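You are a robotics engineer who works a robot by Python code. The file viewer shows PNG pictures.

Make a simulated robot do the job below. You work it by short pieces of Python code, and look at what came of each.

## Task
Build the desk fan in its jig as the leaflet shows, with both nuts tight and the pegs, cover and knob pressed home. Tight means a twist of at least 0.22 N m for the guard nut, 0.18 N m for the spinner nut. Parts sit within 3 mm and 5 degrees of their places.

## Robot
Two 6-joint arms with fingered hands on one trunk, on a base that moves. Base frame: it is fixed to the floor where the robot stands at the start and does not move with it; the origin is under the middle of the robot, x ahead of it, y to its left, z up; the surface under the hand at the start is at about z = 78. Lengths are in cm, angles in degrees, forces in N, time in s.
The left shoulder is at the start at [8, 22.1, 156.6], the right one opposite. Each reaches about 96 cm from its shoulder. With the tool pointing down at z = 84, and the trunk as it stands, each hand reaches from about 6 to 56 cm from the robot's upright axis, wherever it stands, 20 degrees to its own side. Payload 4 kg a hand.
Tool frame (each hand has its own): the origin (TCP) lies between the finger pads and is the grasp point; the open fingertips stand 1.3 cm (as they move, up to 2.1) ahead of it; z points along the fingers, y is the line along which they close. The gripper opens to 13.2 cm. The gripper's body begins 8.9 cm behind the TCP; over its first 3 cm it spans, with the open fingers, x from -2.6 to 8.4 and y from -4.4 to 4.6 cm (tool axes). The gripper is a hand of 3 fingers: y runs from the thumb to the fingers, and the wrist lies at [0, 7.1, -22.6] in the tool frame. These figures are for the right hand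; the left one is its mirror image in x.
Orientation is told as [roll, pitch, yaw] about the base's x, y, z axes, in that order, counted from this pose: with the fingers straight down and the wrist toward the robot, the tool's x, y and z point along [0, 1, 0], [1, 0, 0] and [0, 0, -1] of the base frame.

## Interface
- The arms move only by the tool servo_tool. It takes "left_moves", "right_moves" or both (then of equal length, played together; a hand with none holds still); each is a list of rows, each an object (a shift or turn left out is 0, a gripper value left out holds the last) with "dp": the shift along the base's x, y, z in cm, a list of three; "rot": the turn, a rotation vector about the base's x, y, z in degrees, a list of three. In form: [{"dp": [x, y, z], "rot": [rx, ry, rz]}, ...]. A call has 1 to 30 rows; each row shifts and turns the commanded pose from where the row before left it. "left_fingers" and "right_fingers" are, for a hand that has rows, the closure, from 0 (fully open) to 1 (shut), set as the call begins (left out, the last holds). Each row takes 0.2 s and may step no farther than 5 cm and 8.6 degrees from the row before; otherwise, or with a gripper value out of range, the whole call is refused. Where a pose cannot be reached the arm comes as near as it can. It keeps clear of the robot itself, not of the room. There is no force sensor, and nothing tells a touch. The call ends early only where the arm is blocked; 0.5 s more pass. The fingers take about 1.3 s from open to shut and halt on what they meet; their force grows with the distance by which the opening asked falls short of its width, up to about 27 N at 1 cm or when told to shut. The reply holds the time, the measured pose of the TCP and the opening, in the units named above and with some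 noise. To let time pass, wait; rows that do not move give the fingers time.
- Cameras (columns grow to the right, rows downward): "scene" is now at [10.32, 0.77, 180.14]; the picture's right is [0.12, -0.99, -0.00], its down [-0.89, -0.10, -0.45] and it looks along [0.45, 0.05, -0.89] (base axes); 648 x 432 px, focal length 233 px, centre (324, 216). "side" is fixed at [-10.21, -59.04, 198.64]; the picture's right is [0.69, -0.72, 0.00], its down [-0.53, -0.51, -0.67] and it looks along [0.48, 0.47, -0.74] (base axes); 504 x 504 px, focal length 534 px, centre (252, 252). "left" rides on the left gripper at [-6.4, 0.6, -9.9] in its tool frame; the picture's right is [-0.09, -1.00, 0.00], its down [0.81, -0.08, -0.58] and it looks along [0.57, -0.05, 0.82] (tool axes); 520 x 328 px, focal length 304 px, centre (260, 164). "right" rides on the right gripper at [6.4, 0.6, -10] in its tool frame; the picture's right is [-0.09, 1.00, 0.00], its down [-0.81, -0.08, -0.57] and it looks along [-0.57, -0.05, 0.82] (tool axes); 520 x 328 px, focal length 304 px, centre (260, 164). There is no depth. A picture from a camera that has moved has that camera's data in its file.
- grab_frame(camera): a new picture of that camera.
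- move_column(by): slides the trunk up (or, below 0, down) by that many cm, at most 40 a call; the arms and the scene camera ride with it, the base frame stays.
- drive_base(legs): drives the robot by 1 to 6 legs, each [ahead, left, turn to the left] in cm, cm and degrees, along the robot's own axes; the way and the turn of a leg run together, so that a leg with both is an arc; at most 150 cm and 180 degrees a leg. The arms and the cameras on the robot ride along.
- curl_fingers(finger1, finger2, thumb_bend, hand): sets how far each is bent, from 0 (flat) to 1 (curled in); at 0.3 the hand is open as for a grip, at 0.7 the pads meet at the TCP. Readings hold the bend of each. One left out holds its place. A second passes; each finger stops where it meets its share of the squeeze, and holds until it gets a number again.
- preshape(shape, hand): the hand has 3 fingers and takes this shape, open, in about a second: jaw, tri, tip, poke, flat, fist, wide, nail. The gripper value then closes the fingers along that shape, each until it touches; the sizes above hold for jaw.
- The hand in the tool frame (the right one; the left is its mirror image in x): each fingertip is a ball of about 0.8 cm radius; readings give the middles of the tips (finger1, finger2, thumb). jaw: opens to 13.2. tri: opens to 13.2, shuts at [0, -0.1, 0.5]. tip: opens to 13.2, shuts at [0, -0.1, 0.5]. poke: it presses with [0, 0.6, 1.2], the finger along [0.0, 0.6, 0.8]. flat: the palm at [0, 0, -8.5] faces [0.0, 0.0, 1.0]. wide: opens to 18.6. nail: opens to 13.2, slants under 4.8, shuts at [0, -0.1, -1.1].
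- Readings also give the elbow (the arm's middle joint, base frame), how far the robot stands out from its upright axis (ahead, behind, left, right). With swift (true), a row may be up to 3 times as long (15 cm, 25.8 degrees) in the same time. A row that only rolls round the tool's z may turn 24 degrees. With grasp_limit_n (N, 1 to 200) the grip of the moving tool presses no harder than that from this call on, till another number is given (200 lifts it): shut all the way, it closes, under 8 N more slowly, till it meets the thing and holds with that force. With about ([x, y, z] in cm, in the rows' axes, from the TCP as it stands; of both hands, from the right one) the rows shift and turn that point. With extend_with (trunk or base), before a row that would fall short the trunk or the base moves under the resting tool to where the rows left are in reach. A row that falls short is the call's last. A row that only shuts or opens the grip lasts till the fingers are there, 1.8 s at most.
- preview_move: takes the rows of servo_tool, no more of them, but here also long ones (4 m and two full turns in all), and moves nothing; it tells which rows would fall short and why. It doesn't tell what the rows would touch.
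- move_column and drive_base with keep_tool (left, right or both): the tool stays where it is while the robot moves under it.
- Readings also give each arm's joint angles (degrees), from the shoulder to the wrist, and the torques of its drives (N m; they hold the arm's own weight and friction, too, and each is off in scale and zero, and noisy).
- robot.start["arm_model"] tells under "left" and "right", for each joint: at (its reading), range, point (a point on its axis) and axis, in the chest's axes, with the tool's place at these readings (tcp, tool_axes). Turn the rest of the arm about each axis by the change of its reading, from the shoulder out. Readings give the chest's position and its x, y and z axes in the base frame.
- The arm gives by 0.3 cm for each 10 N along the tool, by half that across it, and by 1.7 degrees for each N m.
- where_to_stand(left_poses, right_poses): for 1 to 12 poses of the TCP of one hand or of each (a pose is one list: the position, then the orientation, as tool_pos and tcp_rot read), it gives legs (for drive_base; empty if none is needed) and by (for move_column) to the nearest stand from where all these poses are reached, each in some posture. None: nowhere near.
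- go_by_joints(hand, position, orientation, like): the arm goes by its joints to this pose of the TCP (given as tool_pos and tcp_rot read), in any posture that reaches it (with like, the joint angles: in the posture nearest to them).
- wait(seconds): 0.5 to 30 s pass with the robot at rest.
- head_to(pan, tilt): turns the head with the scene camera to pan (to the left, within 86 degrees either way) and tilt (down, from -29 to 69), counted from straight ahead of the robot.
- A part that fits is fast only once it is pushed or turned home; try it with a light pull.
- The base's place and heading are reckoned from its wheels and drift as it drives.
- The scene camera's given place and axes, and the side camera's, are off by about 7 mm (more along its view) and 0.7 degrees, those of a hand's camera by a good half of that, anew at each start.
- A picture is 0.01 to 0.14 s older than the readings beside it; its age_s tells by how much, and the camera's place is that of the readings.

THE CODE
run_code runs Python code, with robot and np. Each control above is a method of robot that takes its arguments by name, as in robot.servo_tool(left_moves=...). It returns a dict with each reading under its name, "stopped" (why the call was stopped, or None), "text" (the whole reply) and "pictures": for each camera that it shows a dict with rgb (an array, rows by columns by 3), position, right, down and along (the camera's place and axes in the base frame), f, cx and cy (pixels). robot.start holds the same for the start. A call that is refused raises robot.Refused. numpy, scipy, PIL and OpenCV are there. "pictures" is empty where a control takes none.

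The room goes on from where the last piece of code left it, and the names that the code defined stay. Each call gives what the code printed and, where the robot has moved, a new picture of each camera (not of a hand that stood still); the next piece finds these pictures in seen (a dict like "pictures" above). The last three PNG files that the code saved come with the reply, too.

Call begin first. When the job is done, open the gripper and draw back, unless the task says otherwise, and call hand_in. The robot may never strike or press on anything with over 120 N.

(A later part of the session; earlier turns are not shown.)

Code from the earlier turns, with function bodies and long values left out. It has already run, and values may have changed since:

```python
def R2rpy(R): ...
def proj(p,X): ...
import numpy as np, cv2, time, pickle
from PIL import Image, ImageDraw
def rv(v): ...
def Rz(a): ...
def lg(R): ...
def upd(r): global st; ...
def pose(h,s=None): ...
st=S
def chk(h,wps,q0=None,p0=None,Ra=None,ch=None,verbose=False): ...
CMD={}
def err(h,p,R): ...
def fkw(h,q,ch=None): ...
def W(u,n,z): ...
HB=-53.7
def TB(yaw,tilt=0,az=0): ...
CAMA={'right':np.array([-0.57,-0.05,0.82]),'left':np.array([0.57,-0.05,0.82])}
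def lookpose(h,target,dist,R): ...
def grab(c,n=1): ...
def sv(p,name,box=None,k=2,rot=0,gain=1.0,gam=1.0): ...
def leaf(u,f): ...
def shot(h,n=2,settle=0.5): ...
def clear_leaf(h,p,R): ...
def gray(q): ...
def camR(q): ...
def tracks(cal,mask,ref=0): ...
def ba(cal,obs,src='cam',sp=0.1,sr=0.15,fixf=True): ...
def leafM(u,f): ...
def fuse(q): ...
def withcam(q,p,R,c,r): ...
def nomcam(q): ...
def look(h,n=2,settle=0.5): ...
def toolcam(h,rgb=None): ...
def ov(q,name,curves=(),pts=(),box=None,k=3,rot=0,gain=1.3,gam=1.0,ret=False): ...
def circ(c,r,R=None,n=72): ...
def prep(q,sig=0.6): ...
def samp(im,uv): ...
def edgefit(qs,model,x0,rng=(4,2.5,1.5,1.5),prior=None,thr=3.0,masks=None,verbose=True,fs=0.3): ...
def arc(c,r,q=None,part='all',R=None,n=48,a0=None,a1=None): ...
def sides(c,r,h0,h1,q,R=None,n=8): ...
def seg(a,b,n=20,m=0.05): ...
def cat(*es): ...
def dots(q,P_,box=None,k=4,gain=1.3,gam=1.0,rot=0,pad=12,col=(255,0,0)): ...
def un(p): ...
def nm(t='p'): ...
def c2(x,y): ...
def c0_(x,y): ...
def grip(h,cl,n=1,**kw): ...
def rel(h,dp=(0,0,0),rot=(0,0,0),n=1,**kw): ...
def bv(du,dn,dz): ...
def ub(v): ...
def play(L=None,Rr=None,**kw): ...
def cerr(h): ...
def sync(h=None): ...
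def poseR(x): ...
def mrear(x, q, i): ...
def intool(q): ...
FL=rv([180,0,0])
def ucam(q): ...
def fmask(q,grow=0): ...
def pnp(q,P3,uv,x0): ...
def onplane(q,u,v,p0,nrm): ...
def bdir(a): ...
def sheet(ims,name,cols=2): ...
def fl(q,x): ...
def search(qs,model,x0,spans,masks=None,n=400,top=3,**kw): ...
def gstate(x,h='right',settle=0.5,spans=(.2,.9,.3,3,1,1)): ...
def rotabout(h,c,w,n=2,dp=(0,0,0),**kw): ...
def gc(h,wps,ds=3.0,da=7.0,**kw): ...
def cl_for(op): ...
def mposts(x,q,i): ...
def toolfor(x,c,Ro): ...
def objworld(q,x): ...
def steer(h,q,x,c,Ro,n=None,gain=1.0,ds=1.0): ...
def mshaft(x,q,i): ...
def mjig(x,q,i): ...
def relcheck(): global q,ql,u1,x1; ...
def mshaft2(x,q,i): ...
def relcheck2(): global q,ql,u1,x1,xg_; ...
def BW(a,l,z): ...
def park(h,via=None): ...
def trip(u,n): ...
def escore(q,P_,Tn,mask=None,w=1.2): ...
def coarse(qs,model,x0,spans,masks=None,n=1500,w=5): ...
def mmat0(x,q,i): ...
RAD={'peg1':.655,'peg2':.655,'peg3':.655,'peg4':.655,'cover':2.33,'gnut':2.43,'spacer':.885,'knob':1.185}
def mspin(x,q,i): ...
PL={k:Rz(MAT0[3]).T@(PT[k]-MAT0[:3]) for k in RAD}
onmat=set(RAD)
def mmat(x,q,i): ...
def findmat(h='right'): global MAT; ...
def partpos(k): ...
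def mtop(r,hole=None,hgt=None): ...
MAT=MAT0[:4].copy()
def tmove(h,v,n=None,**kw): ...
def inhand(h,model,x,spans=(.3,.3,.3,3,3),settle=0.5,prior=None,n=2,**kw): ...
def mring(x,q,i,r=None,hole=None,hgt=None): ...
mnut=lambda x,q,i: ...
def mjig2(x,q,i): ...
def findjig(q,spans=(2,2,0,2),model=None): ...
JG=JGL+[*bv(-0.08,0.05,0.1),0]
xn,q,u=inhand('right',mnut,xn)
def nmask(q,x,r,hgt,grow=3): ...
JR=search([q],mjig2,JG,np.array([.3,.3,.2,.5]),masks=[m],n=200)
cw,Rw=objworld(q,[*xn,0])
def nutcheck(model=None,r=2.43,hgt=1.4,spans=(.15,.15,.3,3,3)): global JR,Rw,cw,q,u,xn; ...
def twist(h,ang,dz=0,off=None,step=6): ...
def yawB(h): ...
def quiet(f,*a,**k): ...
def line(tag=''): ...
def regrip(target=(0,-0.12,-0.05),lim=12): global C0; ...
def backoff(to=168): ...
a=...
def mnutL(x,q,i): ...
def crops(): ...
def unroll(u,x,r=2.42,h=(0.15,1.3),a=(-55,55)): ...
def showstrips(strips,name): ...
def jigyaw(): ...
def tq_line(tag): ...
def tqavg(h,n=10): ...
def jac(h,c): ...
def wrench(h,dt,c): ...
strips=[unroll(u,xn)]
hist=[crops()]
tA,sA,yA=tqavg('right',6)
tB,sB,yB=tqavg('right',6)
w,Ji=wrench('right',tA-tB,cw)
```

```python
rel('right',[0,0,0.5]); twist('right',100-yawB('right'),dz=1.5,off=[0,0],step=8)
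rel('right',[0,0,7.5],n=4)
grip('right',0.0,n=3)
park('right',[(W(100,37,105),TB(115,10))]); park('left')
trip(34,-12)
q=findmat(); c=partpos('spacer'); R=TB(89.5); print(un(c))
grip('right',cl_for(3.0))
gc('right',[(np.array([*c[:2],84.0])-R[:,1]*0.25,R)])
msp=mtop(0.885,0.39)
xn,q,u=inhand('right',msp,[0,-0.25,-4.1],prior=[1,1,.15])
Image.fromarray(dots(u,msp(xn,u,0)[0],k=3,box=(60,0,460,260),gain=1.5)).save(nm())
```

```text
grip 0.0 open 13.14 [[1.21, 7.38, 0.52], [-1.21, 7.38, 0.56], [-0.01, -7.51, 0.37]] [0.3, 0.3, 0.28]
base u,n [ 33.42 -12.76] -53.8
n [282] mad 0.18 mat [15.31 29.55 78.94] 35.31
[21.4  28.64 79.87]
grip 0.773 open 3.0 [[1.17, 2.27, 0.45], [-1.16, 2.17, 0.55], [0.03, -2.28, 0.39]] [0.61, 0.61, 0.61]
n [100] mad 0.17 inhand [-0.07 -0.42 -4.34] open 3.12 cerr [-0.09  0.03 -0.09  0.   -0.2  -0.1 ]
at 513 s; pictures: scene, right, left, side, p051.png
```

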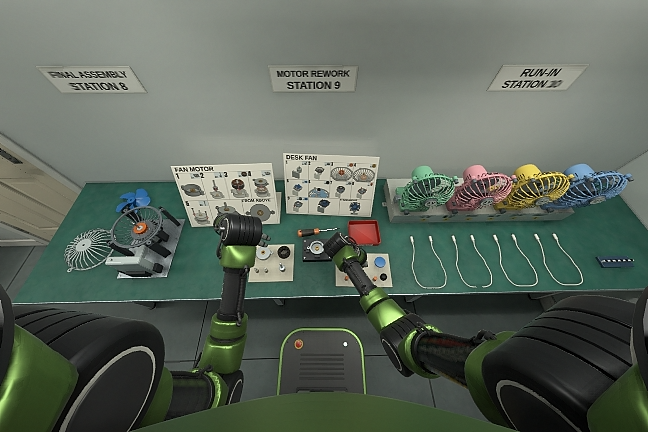

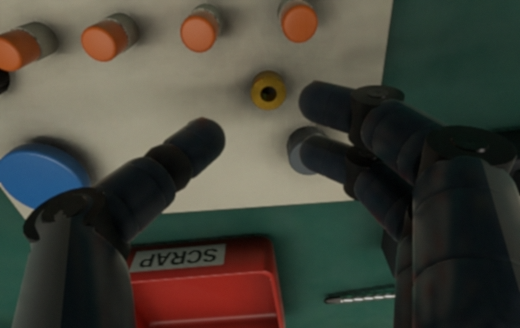

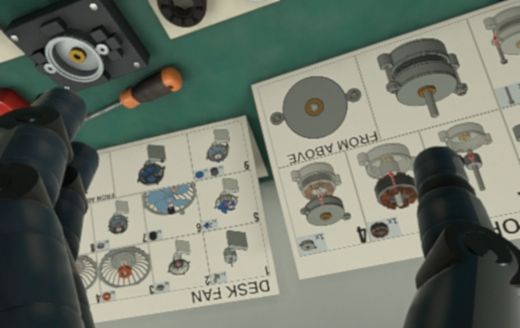

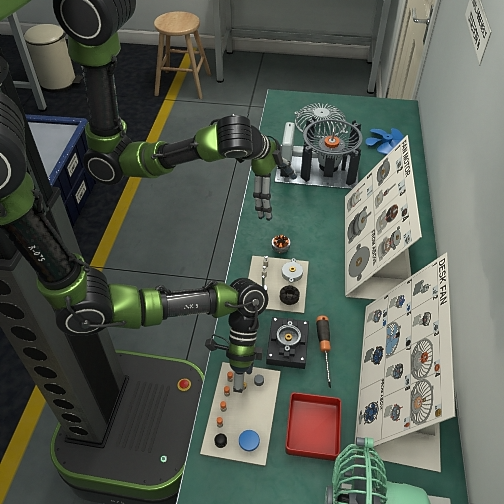

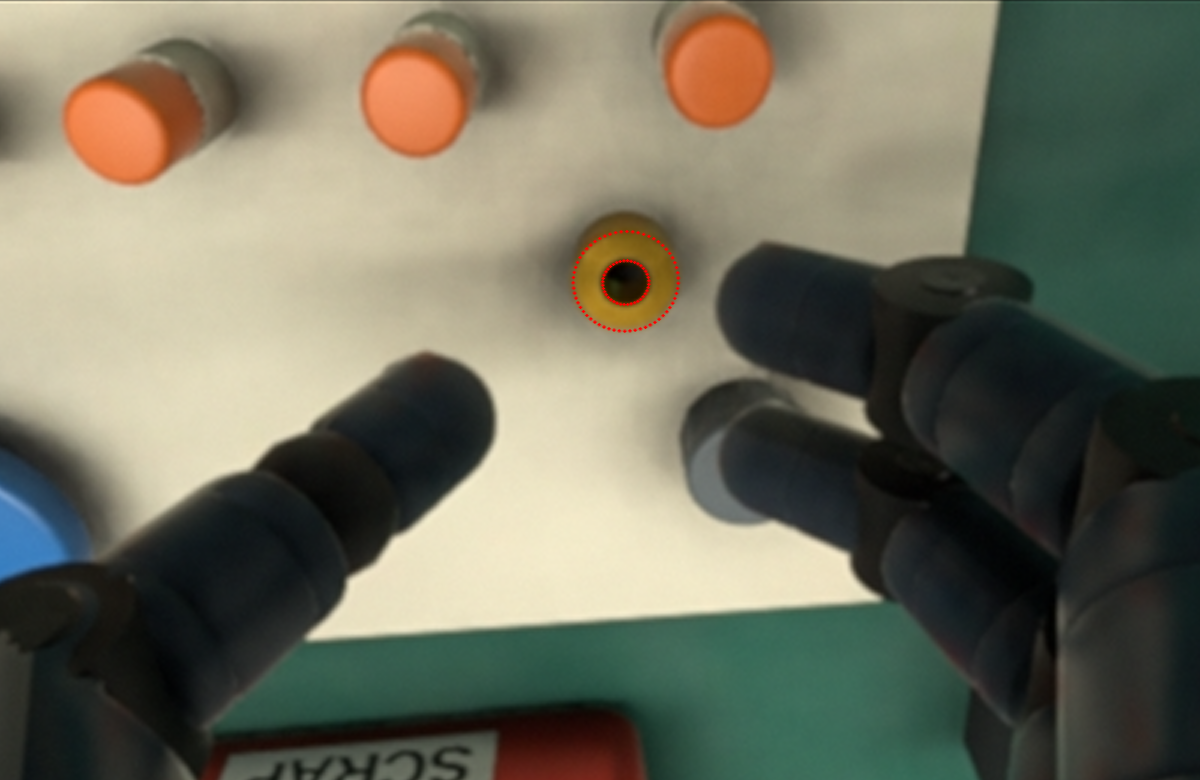

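```python
lib18=r'''
def hover_fit(k,h='right'):
    """part top centre (world, in this picture's frame) and the picture"""
    q=look(h,2); m=[fmask(q,2)]
    M=search([q],mmat,MAT,np.array([.2,.2,.1,.3]),masks=m,n=60,prior=[1,1,.1,.5],verbose=False); c=M[:3]+Rz(M[3])@PL[k]
    if k!='spin':
        x=edgefit([q],lambda x,q,i:arc([x[0],x[1],c[2]],x[2]),[c[0],c[1],RAD[k]],rng=(2.5,1.5),masks=m,prior=[1,1,.03],verbose=False); c=np.array([x[0],x[1],c[2]])
    print(k,'at',un(c),'mat z',round(M[2],2),'rel to tool',FL.T@q['tR'].T@(c-q['tp'])); return c,q
def place_tool(h,q,c,v,R=None,n=None):
    """move so that world point c (picture q) comes to v in the upright tool frame, tool axes R"""
    R=q['tR'] if R is None else R
    tp=np.asarray(c)-R@FL@np.asarray(v,float); dp=tp-q['tp']; w=lg(R@q['tR'].T) if R is not q['tR'] else np.zeros(3)
    n=n or int(max(1,np.ceil(np.linalg.norm(dp)/1.2),np.ceil(np.linalg.norm(w)/5)))
    return rel(h,dp,w,n=n)
'''
exec(lib18)
c,q=hover_fit('spacer')
Rs=rv(R[:,0]*-2.5)@R
place_tool('right',q,c+[0,0,1.0],[0,-0.25,-0.32],Rs)
c,q=hover_fit('spacer')
place_tool('right',q,c,[0,-0.25,-0.30])
c,q=hover_fit('spacer'); print(cerr('right'),[round((q['tp']+q['tR']@t)[2]-(c[2]-0.97),2) for t in q['tips']])
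a=ov(q,'',k=4,box=(160,40,360,220),gain=1.8,ret=True)
grip('right',1.0,n=3,grasp_limit_n=6)
q=look('right',2,1.0); print(st['right_opening'],q['tips'])
sheet([a,ov(q,'',k=4,box=(160,40,360,220),gain=1.8,ret=True)],nm(),2)
```

```text
Traceback (most recent call last):
  File "code85", line 18, in <module>
    c,q=hover_fit('spacer')
        ~~~~~~~~~^^^^^^^^^^
TypeError: edgefit() got multiple values for keyword argument 'verbose'
at 514 s; pictures: scene, side
```

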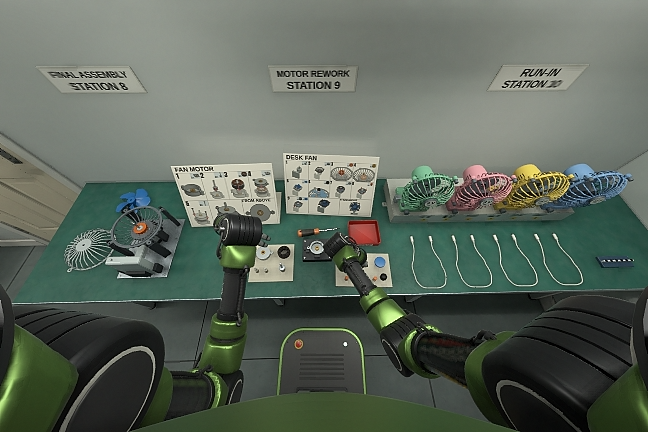

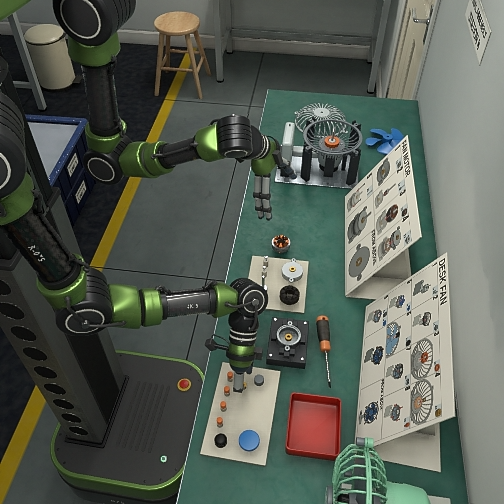

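```python
def search(qs,model,x0,spans,masks=None,n=400,top=3,verbose=True,**kw):
    r=np.random.default_rng(0); x0=np.array(x0,float)
    sc=lambda x:sum(escore(q,*model(x,q,i),None if masks is None else masks[i]) for i,q in enumerate(qs))
    C=[x0]+[x0+r.uniform(-1,1,len(x0))*spans for _ in range(n)]
    C.sort(key=sc,reverse=True); kw.setdefault('rng',(6,4,2.5,1.5))
    out=[edgefit(qs,model,c,masks=masks,verbose=False,**kw) for c in C[:top]+[x0]]
    b=max(out,key=sc); kw['rng']=(1.5,)
    return edgefit(qs,model,b,masks=masks,verbose=verbose,**kw)
c,q=hover_fit('spacer')
Rs=rv(R[:,0]*-2.5)@R
place_tool('right',q,c+[0,0,1.0],[0,-0.25,-0.32],Rs)
c,q=hover_fit('spacer')
place_tool('right',q,c,[0,-0.25,-0.30])
c,q=hover_fit('spacer'); print(cerr('right'),[round((q['tp']+q['tR']@t)[2]-(c[2]-0.97),2) for t in q['tips']])
a=ov(q,'',k=4,box=(160,40,360,220),gain=1.8,ret=True)
grip('right',1.0,n=3,grasp_limit_n=6)
q=look('right',2,1.0); print(st['right_opening'],q['tips'])
sheet([a,ov(q,'',k=4,box=(160,40,360,220),gain=1.8,ret=True)],nm(),2)
```

```text
spacer at [21.43 28.69 79.74] mat z 78.81 rel to tool [-0.02 -0.43 -4.21]
spacer at [21.35 28.67 79.88] mat z 78.95 rel to tool [ 0.17 -0.05 -1.27]
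spacer at [21.41 28.62 79.84] mat z 78.9 rel to tool [-0.04 -0.28 -0.5 ]
[-0.03  0.12  0.21  0.1  -0.31 -0.21] [np.float64(1.1), np.float64(1.03), np.float64(0.98)]
grip 1.0 open 1.0 [[1.23, 1.08, 0.51], [-1.16, 1.0, 0.53], [-0.03, -1.62, 0.42]] [0.69, 0.69, 0.66]
0.96 [[ 1.23  1.08  0.51]
 [-1.16  1.    0.53]
 [-0.03 -1.62  0.42]]
at 520 s; pictures: scene, right, side, p052.png
```

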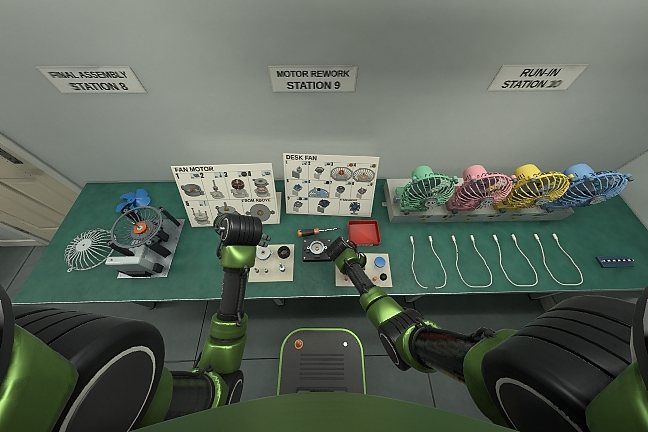

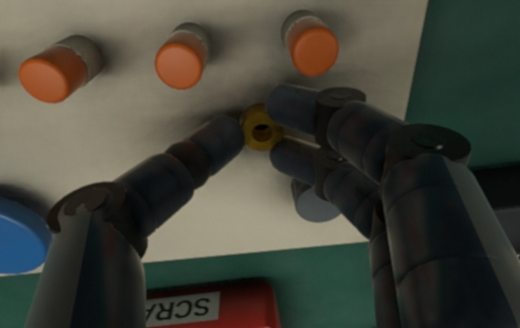

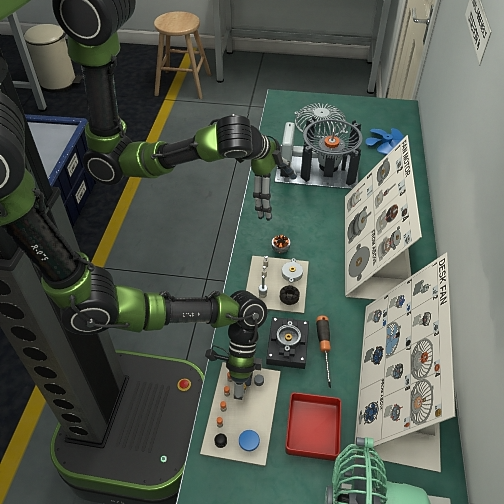

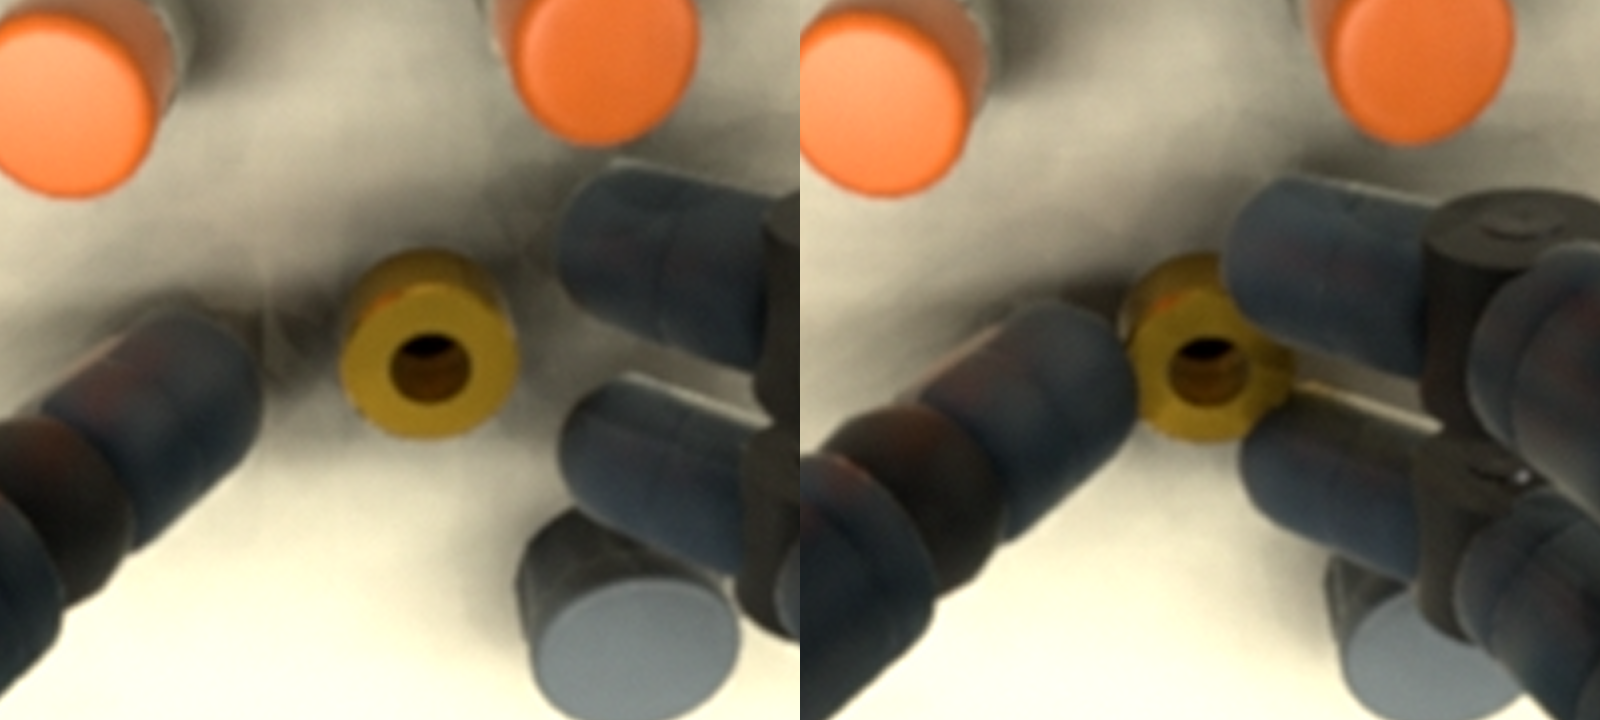

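```python
grip('right',cl_for(2.6),n=2)
t0_,_,_=tqavg('right',2)
rel('right',[0,0,-0.25])
t1_,_,_=tqavg('right',2); print('force',wrench('right',t1_-t0_,pose('right')[0])[0][:3],cerr('right'))
c,q=hover_fit('spacer'); print([round((q['tp']+q['tR']@t)[2]-(c[2]-0.97),2) for t in q['tips']])
grip('right',1.0,n=3,grasp_limit_n=6)
q=look('right',2,1.0); print(st['right_opening'],q['tips'].ravel()); a=ov(q,'',k=6,box=(200,70,330,190),gain=1.8,ret=True)
rel('right',[0,0,1.2],n=4)
q=look('right',3,1.0); print(st['right_opening'],q['tips'].ravel())
sheet([a,ov(q,'',k=6,box=(200,70,330,190),gain=1.8,ret=True)],nm(),2)
```

```text
grip 0.803 open 2.9 [[1.17, 2.14, 0.47], [-1.19, 2.15, 0.56], [-0.06, -2.45, 0.38]] [0.62, 0.62, 0.6]
force [ 2.97 -0.1  -7.06] [ 0.03  0.15  0.44  0.11 -0.71 -0.31]
spacer at [21.3  28.67 79.87] mat z 78.94 rel to tool [-0.05 -0.09 -0.51]
[np.float64(1.07), np.float64(0.98), np.float64(0.97)]
grip 1.0 open 1.37 [[1.21, 0.48, 0.33], [-1.26, 0.45, 0.37], [-0.03, -2.2, 0.29]] [0.71, 0.72, 0.61]
1.36 [ 1.21  0.48  0.33 -1.26  0.45  0.37 -0.03 -2.2   0.29]
1.16 [ 1.19  0.6   0.47 -1.17  0.56  0.55 -0.01 -1.97  0.29]
at 530 s; pictures: scene, right, side, p053.png
```

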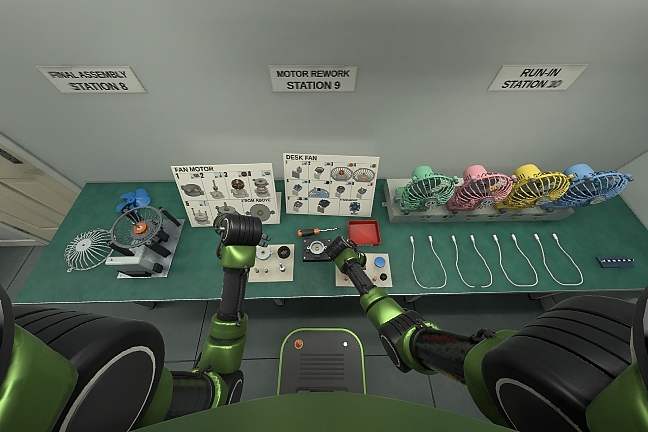

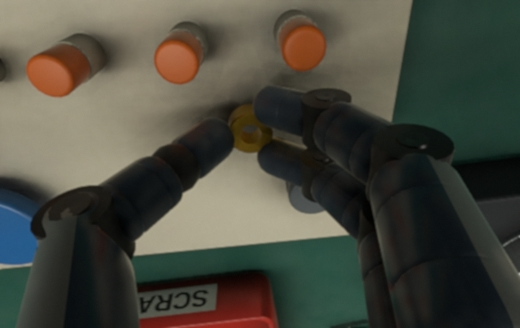

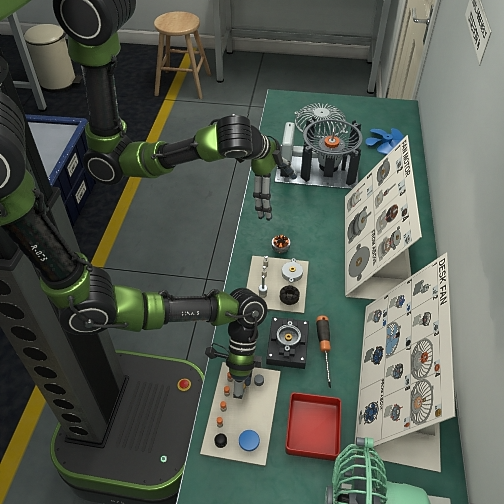

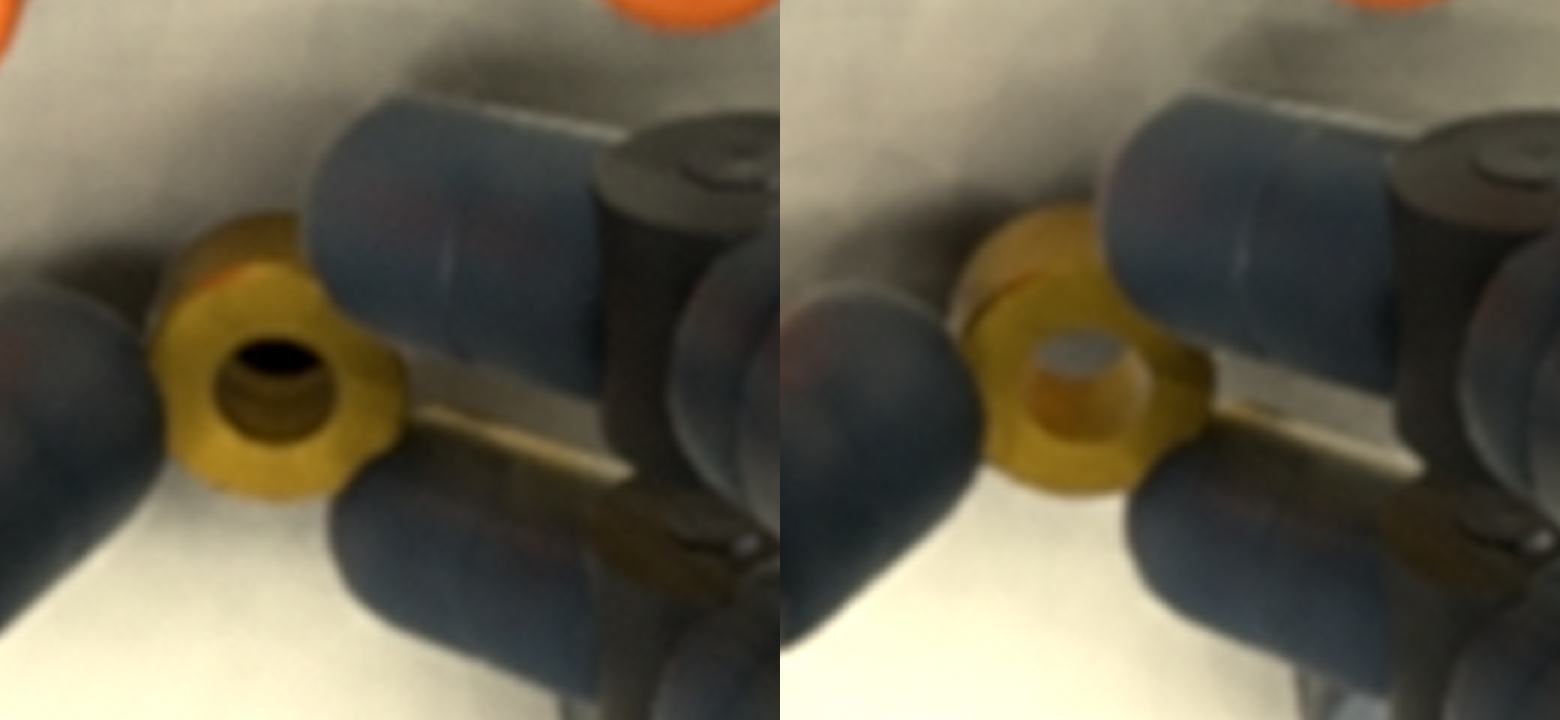

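```python
mspr=lambda x,q,i:mring(x,q,i,0.885,0.40,0.98)
def tipmask(q,r=0.83):
    t=toolcam(q['h']); m=np.ones((328,520),np.uint8)*255
    for k,tp in enumerate(q['tips']):
        sg=-1 if k==2 else 1; j=tp+np.array([0,sg*2.0,-1.5 if k==2 else -0.9])
        for s_ in np.linspace(0,1,12):
            X=tp+(j-tp)*s_; d=(X-t['position'])@t['along']; uv=proj(t,X); cv2.circle(m,(int(uv[0]),int(uv[1])),int(round(r*304.5/d)),0,-1)
    return m
def inhand2(h,model,x,spans=(.15,.15,.15,5,5),settle=0.5,prior=None,n=3,**kw):
    q=look(h,n,settle); u=ucam(q); x=search([u],model,x,np.array(spans[:len(x)]),masks=[tipmask(q)],n=120,prior=prior,thr=2,rng=(3,2,1.5),verbose=False,**kw); print('inhand',x,'open',st[h+'_opening'],'cerr',cerr(h)); return x,q,u
xn=np.array([0,0.35,-0.5,-2.5,0])
for i in range(3):
    xn,q,u=inhand2('right',mspr,[xn[0],xn[1],-0.5,xn[3],xn[4]],settle=2.5,prior=[1,1,.08,10,10])
Image.fromarray(dots(u,mspr(xn,u,0)[0],k=8,box=(210,85,300,170),gain=1.8)).save(nm())
```

```text
inhand [ 0.02  0.4  -0.29  4.21  4.17] open 1.16 cerr [ 0.05  0.06 -0.11  0.1  -0.11 -0.11]
inhand [ 0.    0.38 -0.23  6.45  1.52] open 1.19 cerr [ 0.05  0.06 -0.12  0.1  -0.11 -0.11]
inhand [ 0.    0.38 -0.23  6.42  1.44] open 1.11 cerr [ 0.04  0.05 -0.12  0.1  -0.11 -0.11]
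at 537 s; pictures: scene, side, p054.png
```

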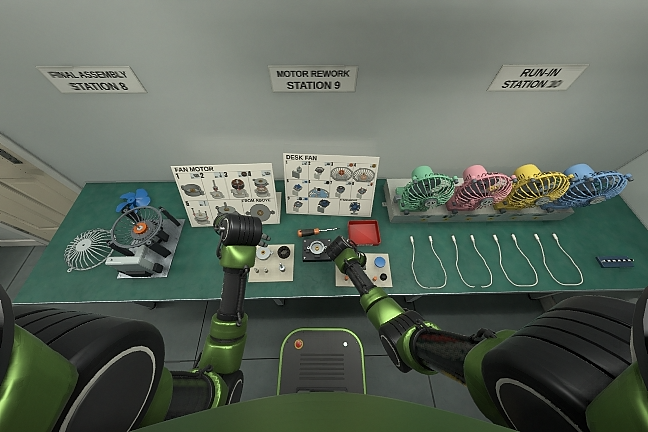

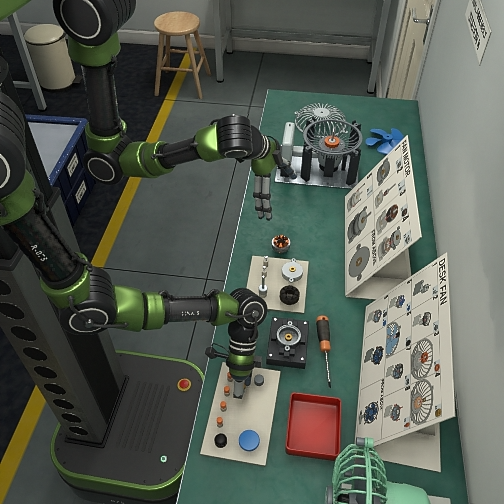

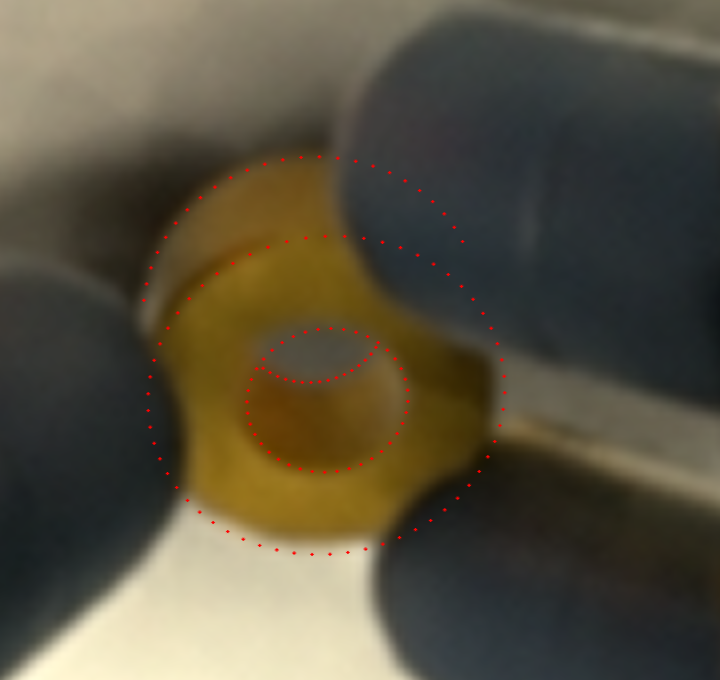

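```python
onmat.discard('spacer')
rel('right',[0,0,5],n=5)
park('right',[(CMD['right'][0]+[0,0,5],TB(95,5))])
trip(109,-9)
RL=TB(-140,20,-45); gc('left',[(lookpose('left',JG[:3]+[0,0,2.5],33,RL),RL)],ds=4,da=8)
ql=look('left',2); JG=findjig(ql); JG[2]=88.75
ax=np.array([*JG[:2],0]); RL2=TB(-140,33,-55); pL2=lookpose('left',ax+[0,0,94.5],25,RL2); print(un(pL2),chk('left',[(pL2,RL2)]),ub(RL2@CAMA['left']))
print([un(pL2+RL2@t) for t in st['left_fingertips']])
gc('left',[(pL2,RL2)])
xn,q,u=inhand2('right',mspr,xn,prior=[1,1,.08,10,10])
ql=look('left',2); JL=findjig(ql,spans=(.4,.4,0,.5))
Image.fromarray(dots(ql,mjig2(JL,ql,0)[0],k=2.5,gain=1.3,box=(60,0,460,260))).save(nm())
```

```text
base u,n [107.91  -9.29] -53.1
n [332] mad 0.19 jig [110.52  43.98  88.69] 1.11
[119.82  35.84  99.16] (np.float64(0.0), np.float64(24.0), array([ -11.,  -19.,    0.,  115.,  -15.,  -50., -113.])) [-0.7   0.61 -0.38]
[array([115.64,  29.8 ,  98.34]), array([114.18,  30.99,  99.7 ]), array([124.42,  41.81,  98.54])]
inhand [-0.16  0.4  -0.58  3.83  3.39] open 1.05 cerr [-0.01 -0.02  0.    0.    0.    0.  ]
n [305] mad 0.23 jig [110.48  44.    88.67] 1.06
at 550 s; pictures: scene, right, left, side, p055.png
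```

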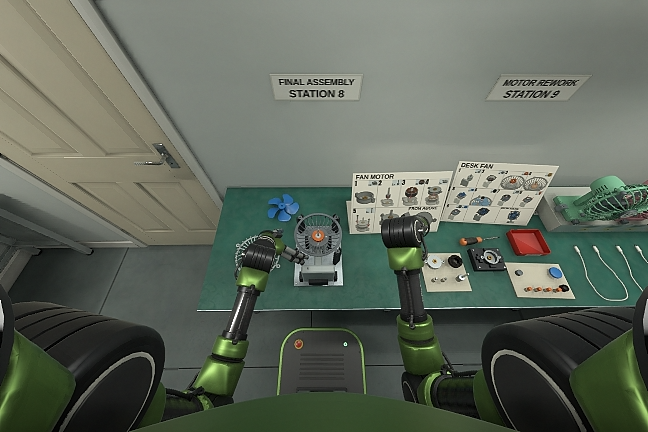

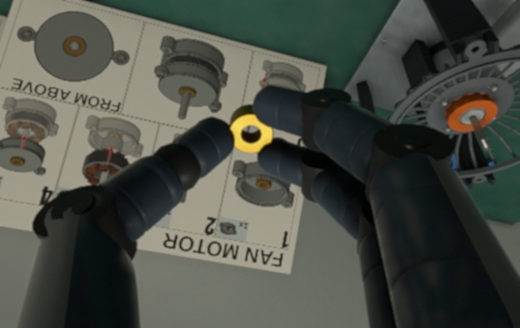

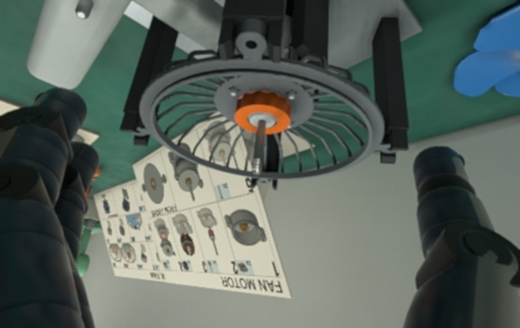

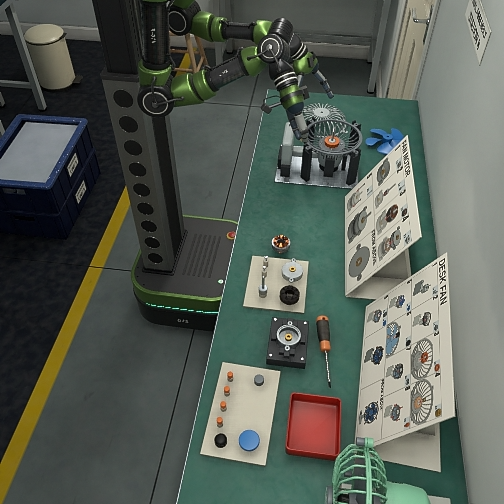

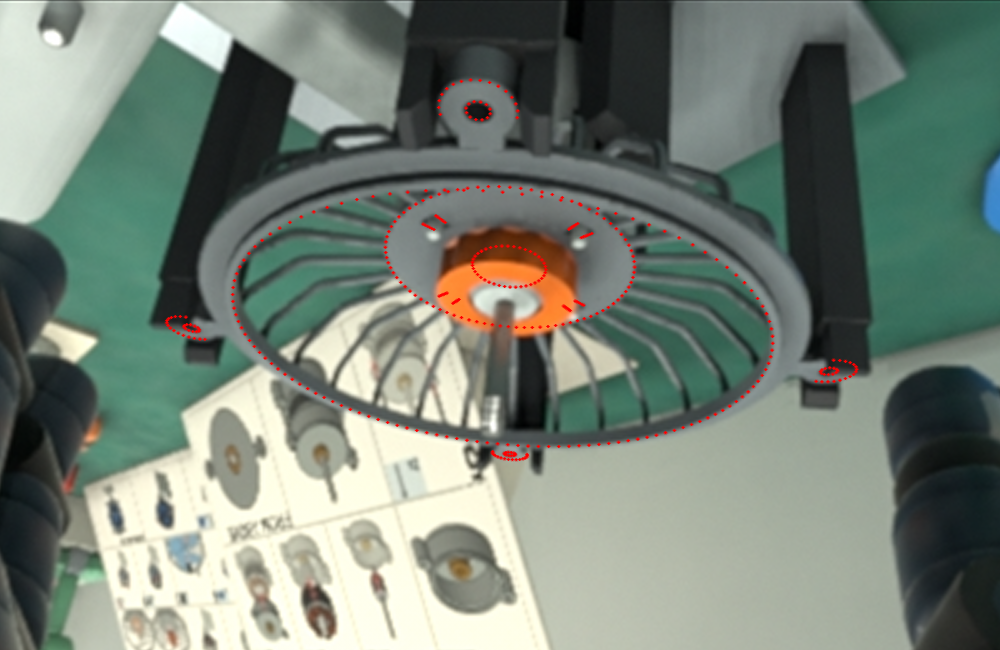

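```python
xs5=np.array([-0.1,0.4,-0.48,3.5,0,0])
def objR(yaw): return TB(yaw)@FL
for yaw in (90,100,110):
    pA,RA=toolfor(xs5,ax+[0,0,96.8],objR(yaw)); cc=chk('right',[(pA+bv(-6,-3,5),TB(120,8)),(pA+[0,0,2],TB(110)),(pA,RA)]); print(yaw,cc)
    if cc[0]<0.05 and cc[1]>1.5: break
gc('right',[(pA+bv(-6,-3,5),TB(120,8)),(pA+[0,0,2],TB(110)),(pA,RA)],ds=2,da=6)
q=look('right',3); ql=look('left',3,0)
def two(q,ql,P_,half=(28,24),k=12,gain=(1.6,1.3),curves=(),curvesL=()):
    ims=[]
    for p_,g_,cv_,s_ in ((q,gain[0],curves,1.8),(ql,gain[1],curvesL,1)):
        c=proj(p_,P_); ims.append(ov(p_,'',cv_,box=(c[0]-half[0]*s_,c[1]-half[1]*s_,c[0]+half[0]*s_,c[1]+half[1]*s_),k=k/s_,gain=g_,ret=True))
    sheet(ims,nm(),2)
two(q,ql,ax+[0,0,95.3],half=(32,30))
```

```text
90 (np.float64(0.0), np.float64(5.5), array([ -34.,   27.,    0.,   62.,  -31., -110.,  -61.]))
at 556 s; pictures: scene, right, side, p056.png
```

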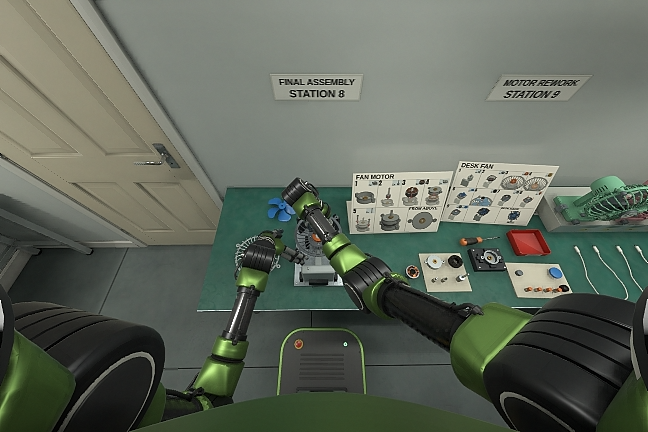

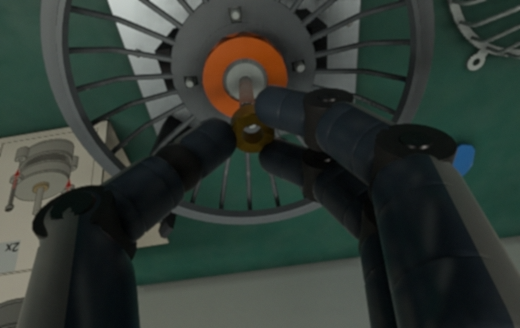

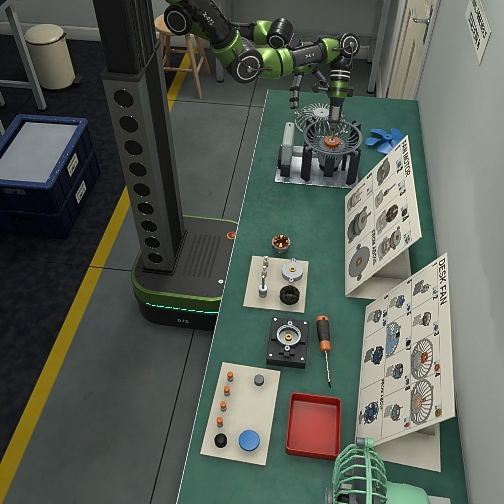

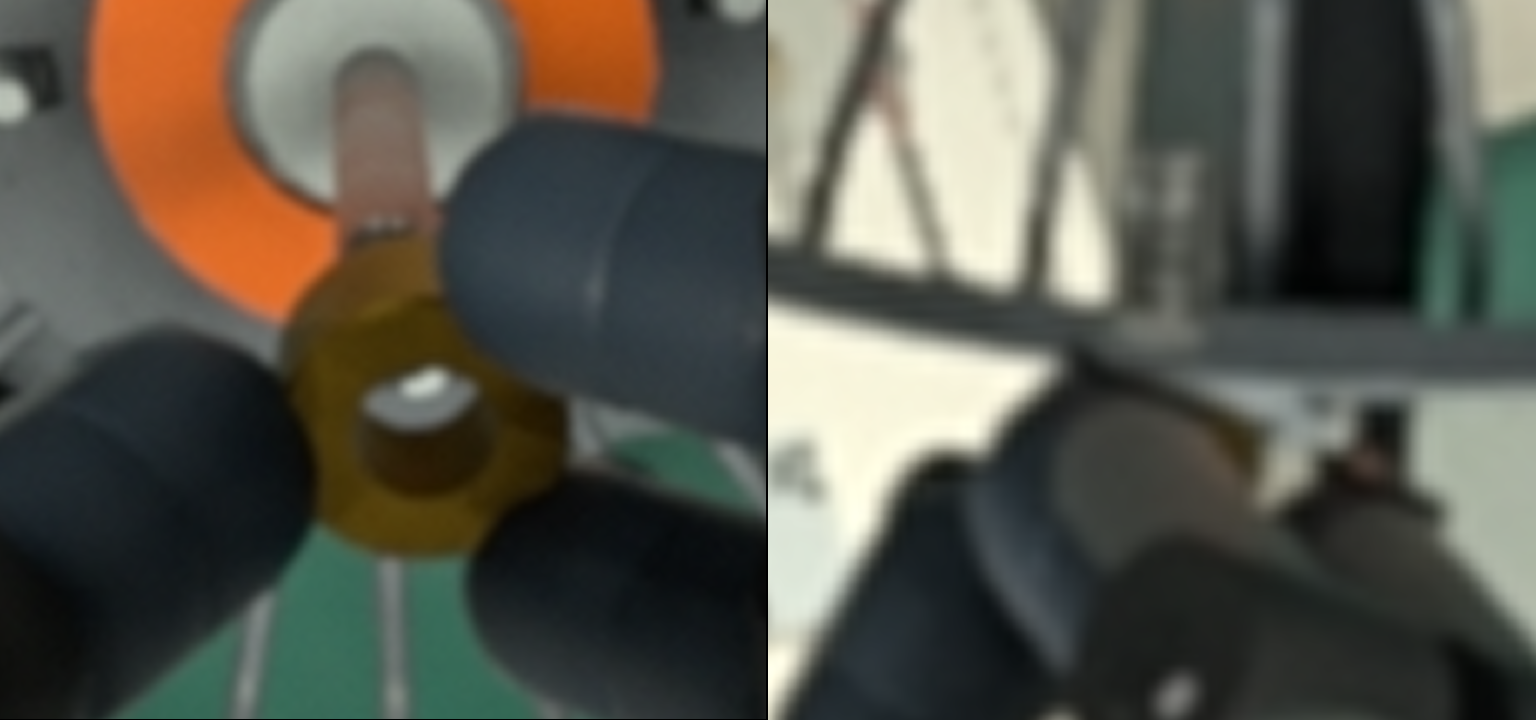

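```python
for yaw in (70,60,50):
    pB,RB=toolfor(xs5,ax+[0,0,96.8],objR(yaw)); print(yaw,chk('right',[(pB,RB)]))
RL3=TB(-128,36,-38); pL3=lookpose('left',ax+[0,0,94.5],25,RL3); print(un(pL3),chk('left',[(pL3,RL3)]),ub(RL3@CAMA['left']),[un(pL3+RL3@t) for t in st['left_fingertips']])
pB,RB=toolfor(xs5,ax+[0,0,96.8],objR(70))
ptsR=fkw('right',chk('right',[(pB,RB)])[2])[2]; ptsL=fkw('left',chk('left',[(pL3,RL3)])[2])[2]
print([un(p) for p in ptsR[3:]],[un(p) for p in ptsL[3:]])
```

```text
70 (np.float64(0.59), np.float64(0.0), array([ -32.,   30.,    0.,   57.,  -24., -115.,  -43.]))
60 (np.float64(1.56), np.float64(0.0), array([ -31.,   33.,    0.,   52.,  -19., -115.,  -33.]))
50 (np.float64(2.12), np.float64(0.0), array([ -30.,   39.,    0.,   40.,  -13., -115.,  -22.]))
[117.76  33.66  98.46] (np.float64(0.0), np.float64(31.9), array([-26., -23.,   0., 115., -40., -56., -77.])) [-0.54  0.77 -0.33] [array([112.34,  28.78,  97.26]), array([111.17,  30.16,  98.72]), array([123.57,  38.48,  98.21])]
[array([ 97.86,  17.02, 124.95]), array([103.62,  26.08, 120.6 ]), array([116.1 ,  45.67, 119.42]), array([112.17,  44.32, 113.79])] [array([134.99, -12.  , 119.44]), array([130.22,  -2.01, 116.06]), array([120.21,  18.97, 116.93]), array([121.82,  24.26, 112.63])]
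at 556 s; pictures: none, as the robot has not moved
```

```python
upd(robot.move_column(by=2.2)); upd(robot.wait(seconds=0.5)); sync()
print(chk('right',[(pB,RB)]))
gc('left',[(pL3,RL3)]); 
pA,RA=toolfor(xs5,ax+[0,0,97.3],objR(90)); gc('right',[(pA,RA),(pB,RB)],ds=1,da=5)
q=look('right',3); ql=look('left',3,0)
two(q,ql,ax+[0,0,95.5],half=(32,30))
```

```text
(np.float64(0.0), np.float64(2.2), array([ -32.,   31.,    0.,   53.,  -23., -113.,  -41.]))
at 560 s; pictures: scene, right, left, side, p057.png
```

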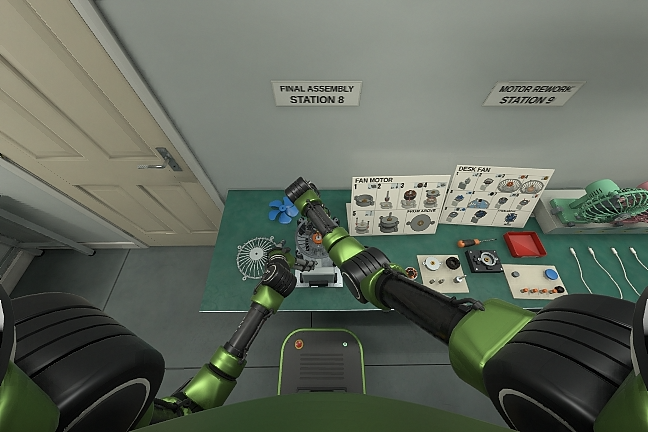

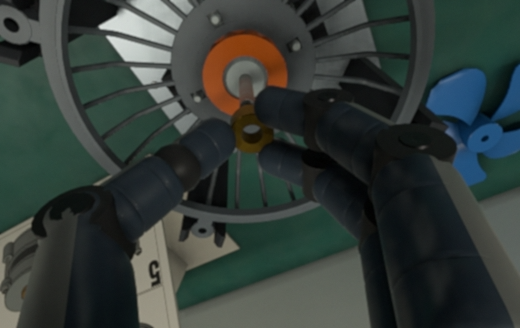

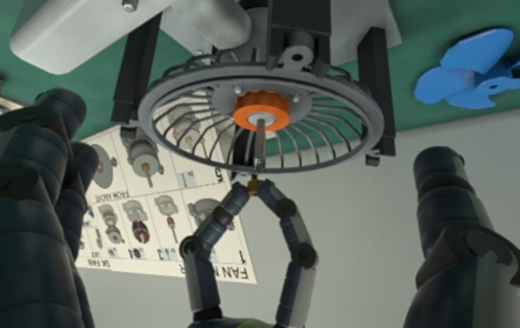

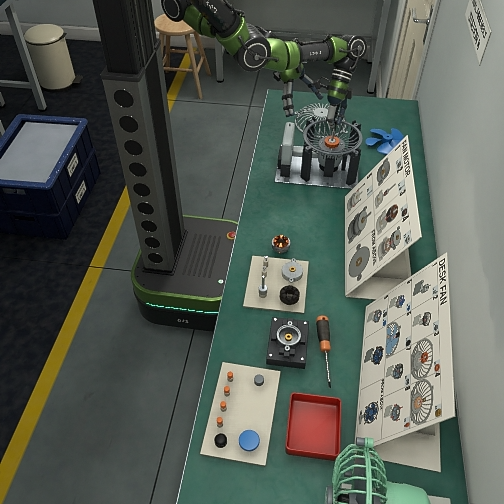

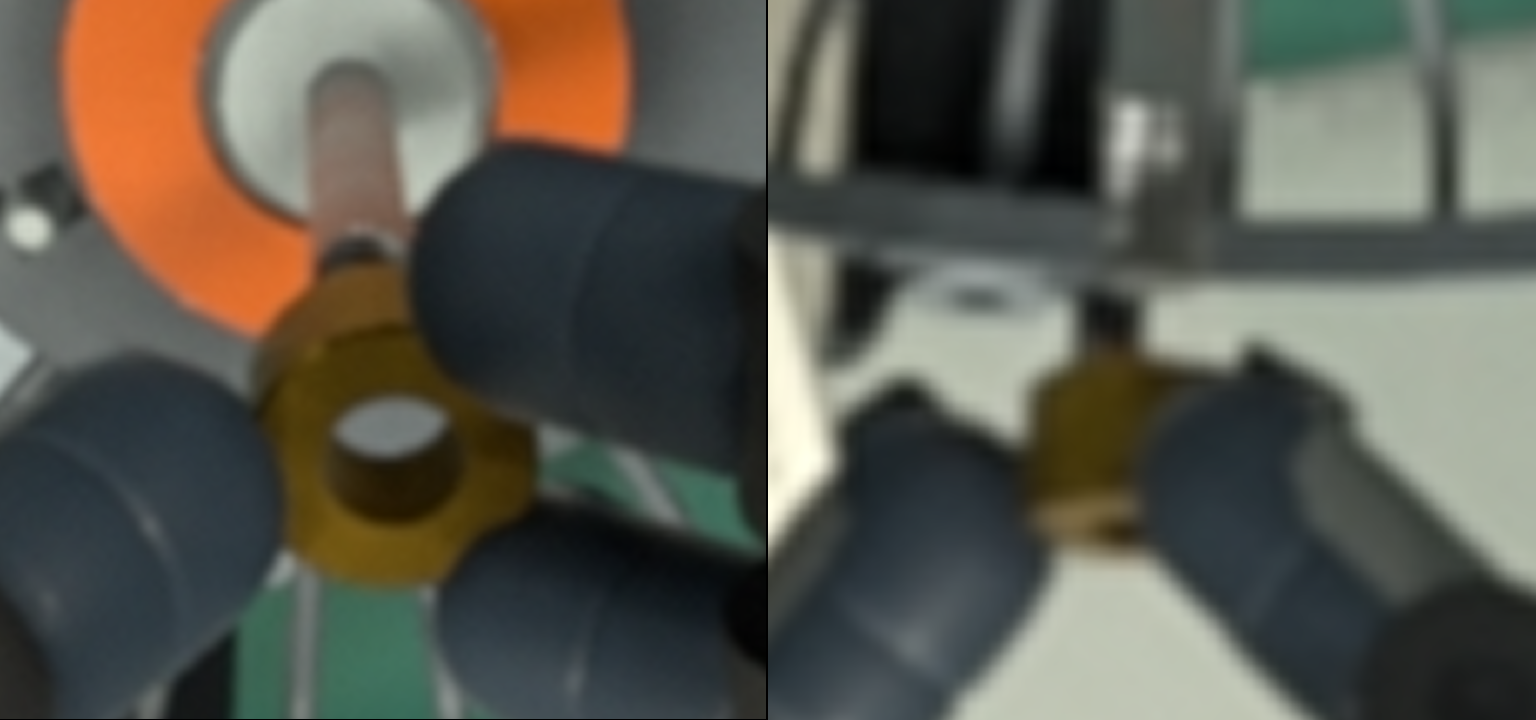

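```python
lib19=r'''
def mref(x,q,i):
    R=poseR(x); c=np.array(x[:3]); up=R[:,2]
    es=[arc(c+up*3.60,8.77,R=R,n=140),arc(c+up*3.26,9.86,q,'near',R=R,n=120)]
    if REFHUB: es+=[arc(c,4.43,R=R,n=84),arc(c+up*1.42,2.44,R=R,n=50)]
    for a in (45,135,225,315):
        l=c+R@[10.95*np.cos(np.radians(a)),10.95*np.sin(np.radians(a)),3.28]
        es+=[arc(l,0.26,R=R,n=12),arc(l,0.83,R=R,n=16,a0=a-100,a1=a+100)]
    return cat(*es)
REFHUB=True
def reg(q,mask=None,model=None,verbose=True):
    """the picture, moved so that the jig stands exactly at JG"""
    mask=fmask(q) if mask is None else mask
    x=search([q],model or mref,[*JG[:3],0,0,JG[3]],np.array([.3,.3,.2,0,0,.4]),masks=[mask],n=100,prior=[.5,.5,.3,.12,.12,.5],verbose=verbose)
    if verbose: print('reg',q['h'],ub(x[:3]-JG[:3]),x[3:]-[0,0,JG[3]])
    A=Rz(JG[3])@poseR(x).T; q2=dict(q)
    q2['position']=JG[:3]+A@(q['position']-x[:3]); q2['tp']=JG[:3]+A@(q['tp']-x[:3]); q2['tR']=A@q['tR']
    for k in('right','down','along'): q2[k]=A@q[k]
    return q2
def handmask(ql,qr,grow=1):
    """mask in picture ql for the fingers of the hand that took qr"""
    m=np.ones((328,520),np.uint8)*255
    for k,tp in enumerate(qr['tips']):
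        sg=-1 if k==2 else 1; yy=abs(tp[1]); j1=tp+np.array([0,sg*1.9,-1.6 if k==2 else -1.0]); j=np.array([tp[0],sg*(4.0+0.27*yy),-4.3]); b=np.array([tp[0],sg*3.6,-9])
        for a,c,r in ((tp,j1,0.85),(j1,j,1.1),(j,b,1.3)):
            for s_ in np.linspace(0,1,14):
                X=qr['tp']+qr['tR']@(a+(c-a)*s_); d=(X-ql['position'])@ql['along']
                if d>2: uv=proj(ql,X); cv2.circle(m,(int(uv[0]),int(uv[1])),int(round(r*304.5/d+grow)),0,-1)
    return m
'''
exec(lib19)
Q=reg(q,nmask(q,xs5,0.9,1.0)); QL=reg(ql)
mR_=tipmask(q); mL_=handmask(QL,Q)&fmask(ql)
def mspr2(x,q,i):
    R=rv([x[3],x[4],0]); c=np.array(x[:3]); d=R.T@(np.asarray(q['position'])-c); az=np.degrees(np.arctan2(d[1],d[0])); up=R[:,2]
    es=[arc(c,x[5]-0.04,q,'far',R=R,n=50),arc(c-up*0.03,x[5],q,'near',R=R,n=40),arc(c-up*x[7],x[5]-0.03,q,'near',R=R,n=40),sides(c,x[5],-0.85,-0.1,q,R=R,n=8)]
    if q['h']=='right': es+=[arc(c,x[6],R=R,n=30),arc(c-up*x[7],x[6]-0.02,R=R,n=12,a0=az+135,a1=az+225)]
    return cat(*es)
c0=Q['tp']+Q['tR']@FL@xs5[:3]
xsp=search([Q,QL],mspr2,[*c0,0,0,0.89,0.41,0.98],np.array([.15,.15,.15,4,4,0,0,0]),masks=[mR_,mL_],n=200,thr=2,rng=(3,2,1.5),prior=[1,1,1,8,8,.02,.02,.03])
print(ub(xsp[:3]-JG[:3]),ub(np.r_[xsp[3:5],0]),xsp[5:],'in hand',FL.T@Q['tR'].T@(xsp[:3]-Q['tp']))
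def mshaft3(x,q,i):
    c=np.array([x[0],x[1],JG[2]]); es=[sides(c,0.35,1.8,4.6,q,n=20),arc(c+[0,0,1.4],0.35,q,'near',n=16),arc(c+[0,0,1.38],1.12,n=40)]
    if q['h']=='left': es.append(sides(c,0.37,5.2,6.1,q,n=8))
    return cat(*es)
xsh=edgefit([Q,QL],mshaft3,JG[:2],rng=(2.5,1.5,1.5),thr=2,masks=[nmask(q,xs5,0.9,1.0,1),mL_]); print('shaft',ub(np.r_[xsh,0]-[*JG[:2],0]))
ims=[]
for p_,s_ in ((Q,1.8),(QL,1)):
    c=proj(p_,ax+[0,0,94.5]); ims.append(dots(p_,np.vstack([mspr2(xsp,p_,0)[0],mshaft3(xsh,p_,0)[0]]),box=(c[0]-25*s_,c[1]-42*s_ if s_==1 else c[1]-45,c[0]+25*s_,c[1]+32*s_),k=12/s_,gain=1.6))
sheet(ims,nm(),2)
```

```text
n [170] mad 0.16 reg right [-0.14  0.01  0.07] [ 0.12  0.2  -0.07]
n [384] mad 0.24 reg left [-0.09 -0.04 -0.19] [ 0.06 -0.09 -0.16]
n [73, 23] mad 0.16 [0.03 0.18 7.59] [-1.9  -1.54  0.  ] [0.95 0.44 0.93] in hand [-0.3   0.37 -0.82]
n [67, 80] mad 0.4 shaft [-0.03  0.06  0.  ]
at 560 s; pictures: p058.png
```

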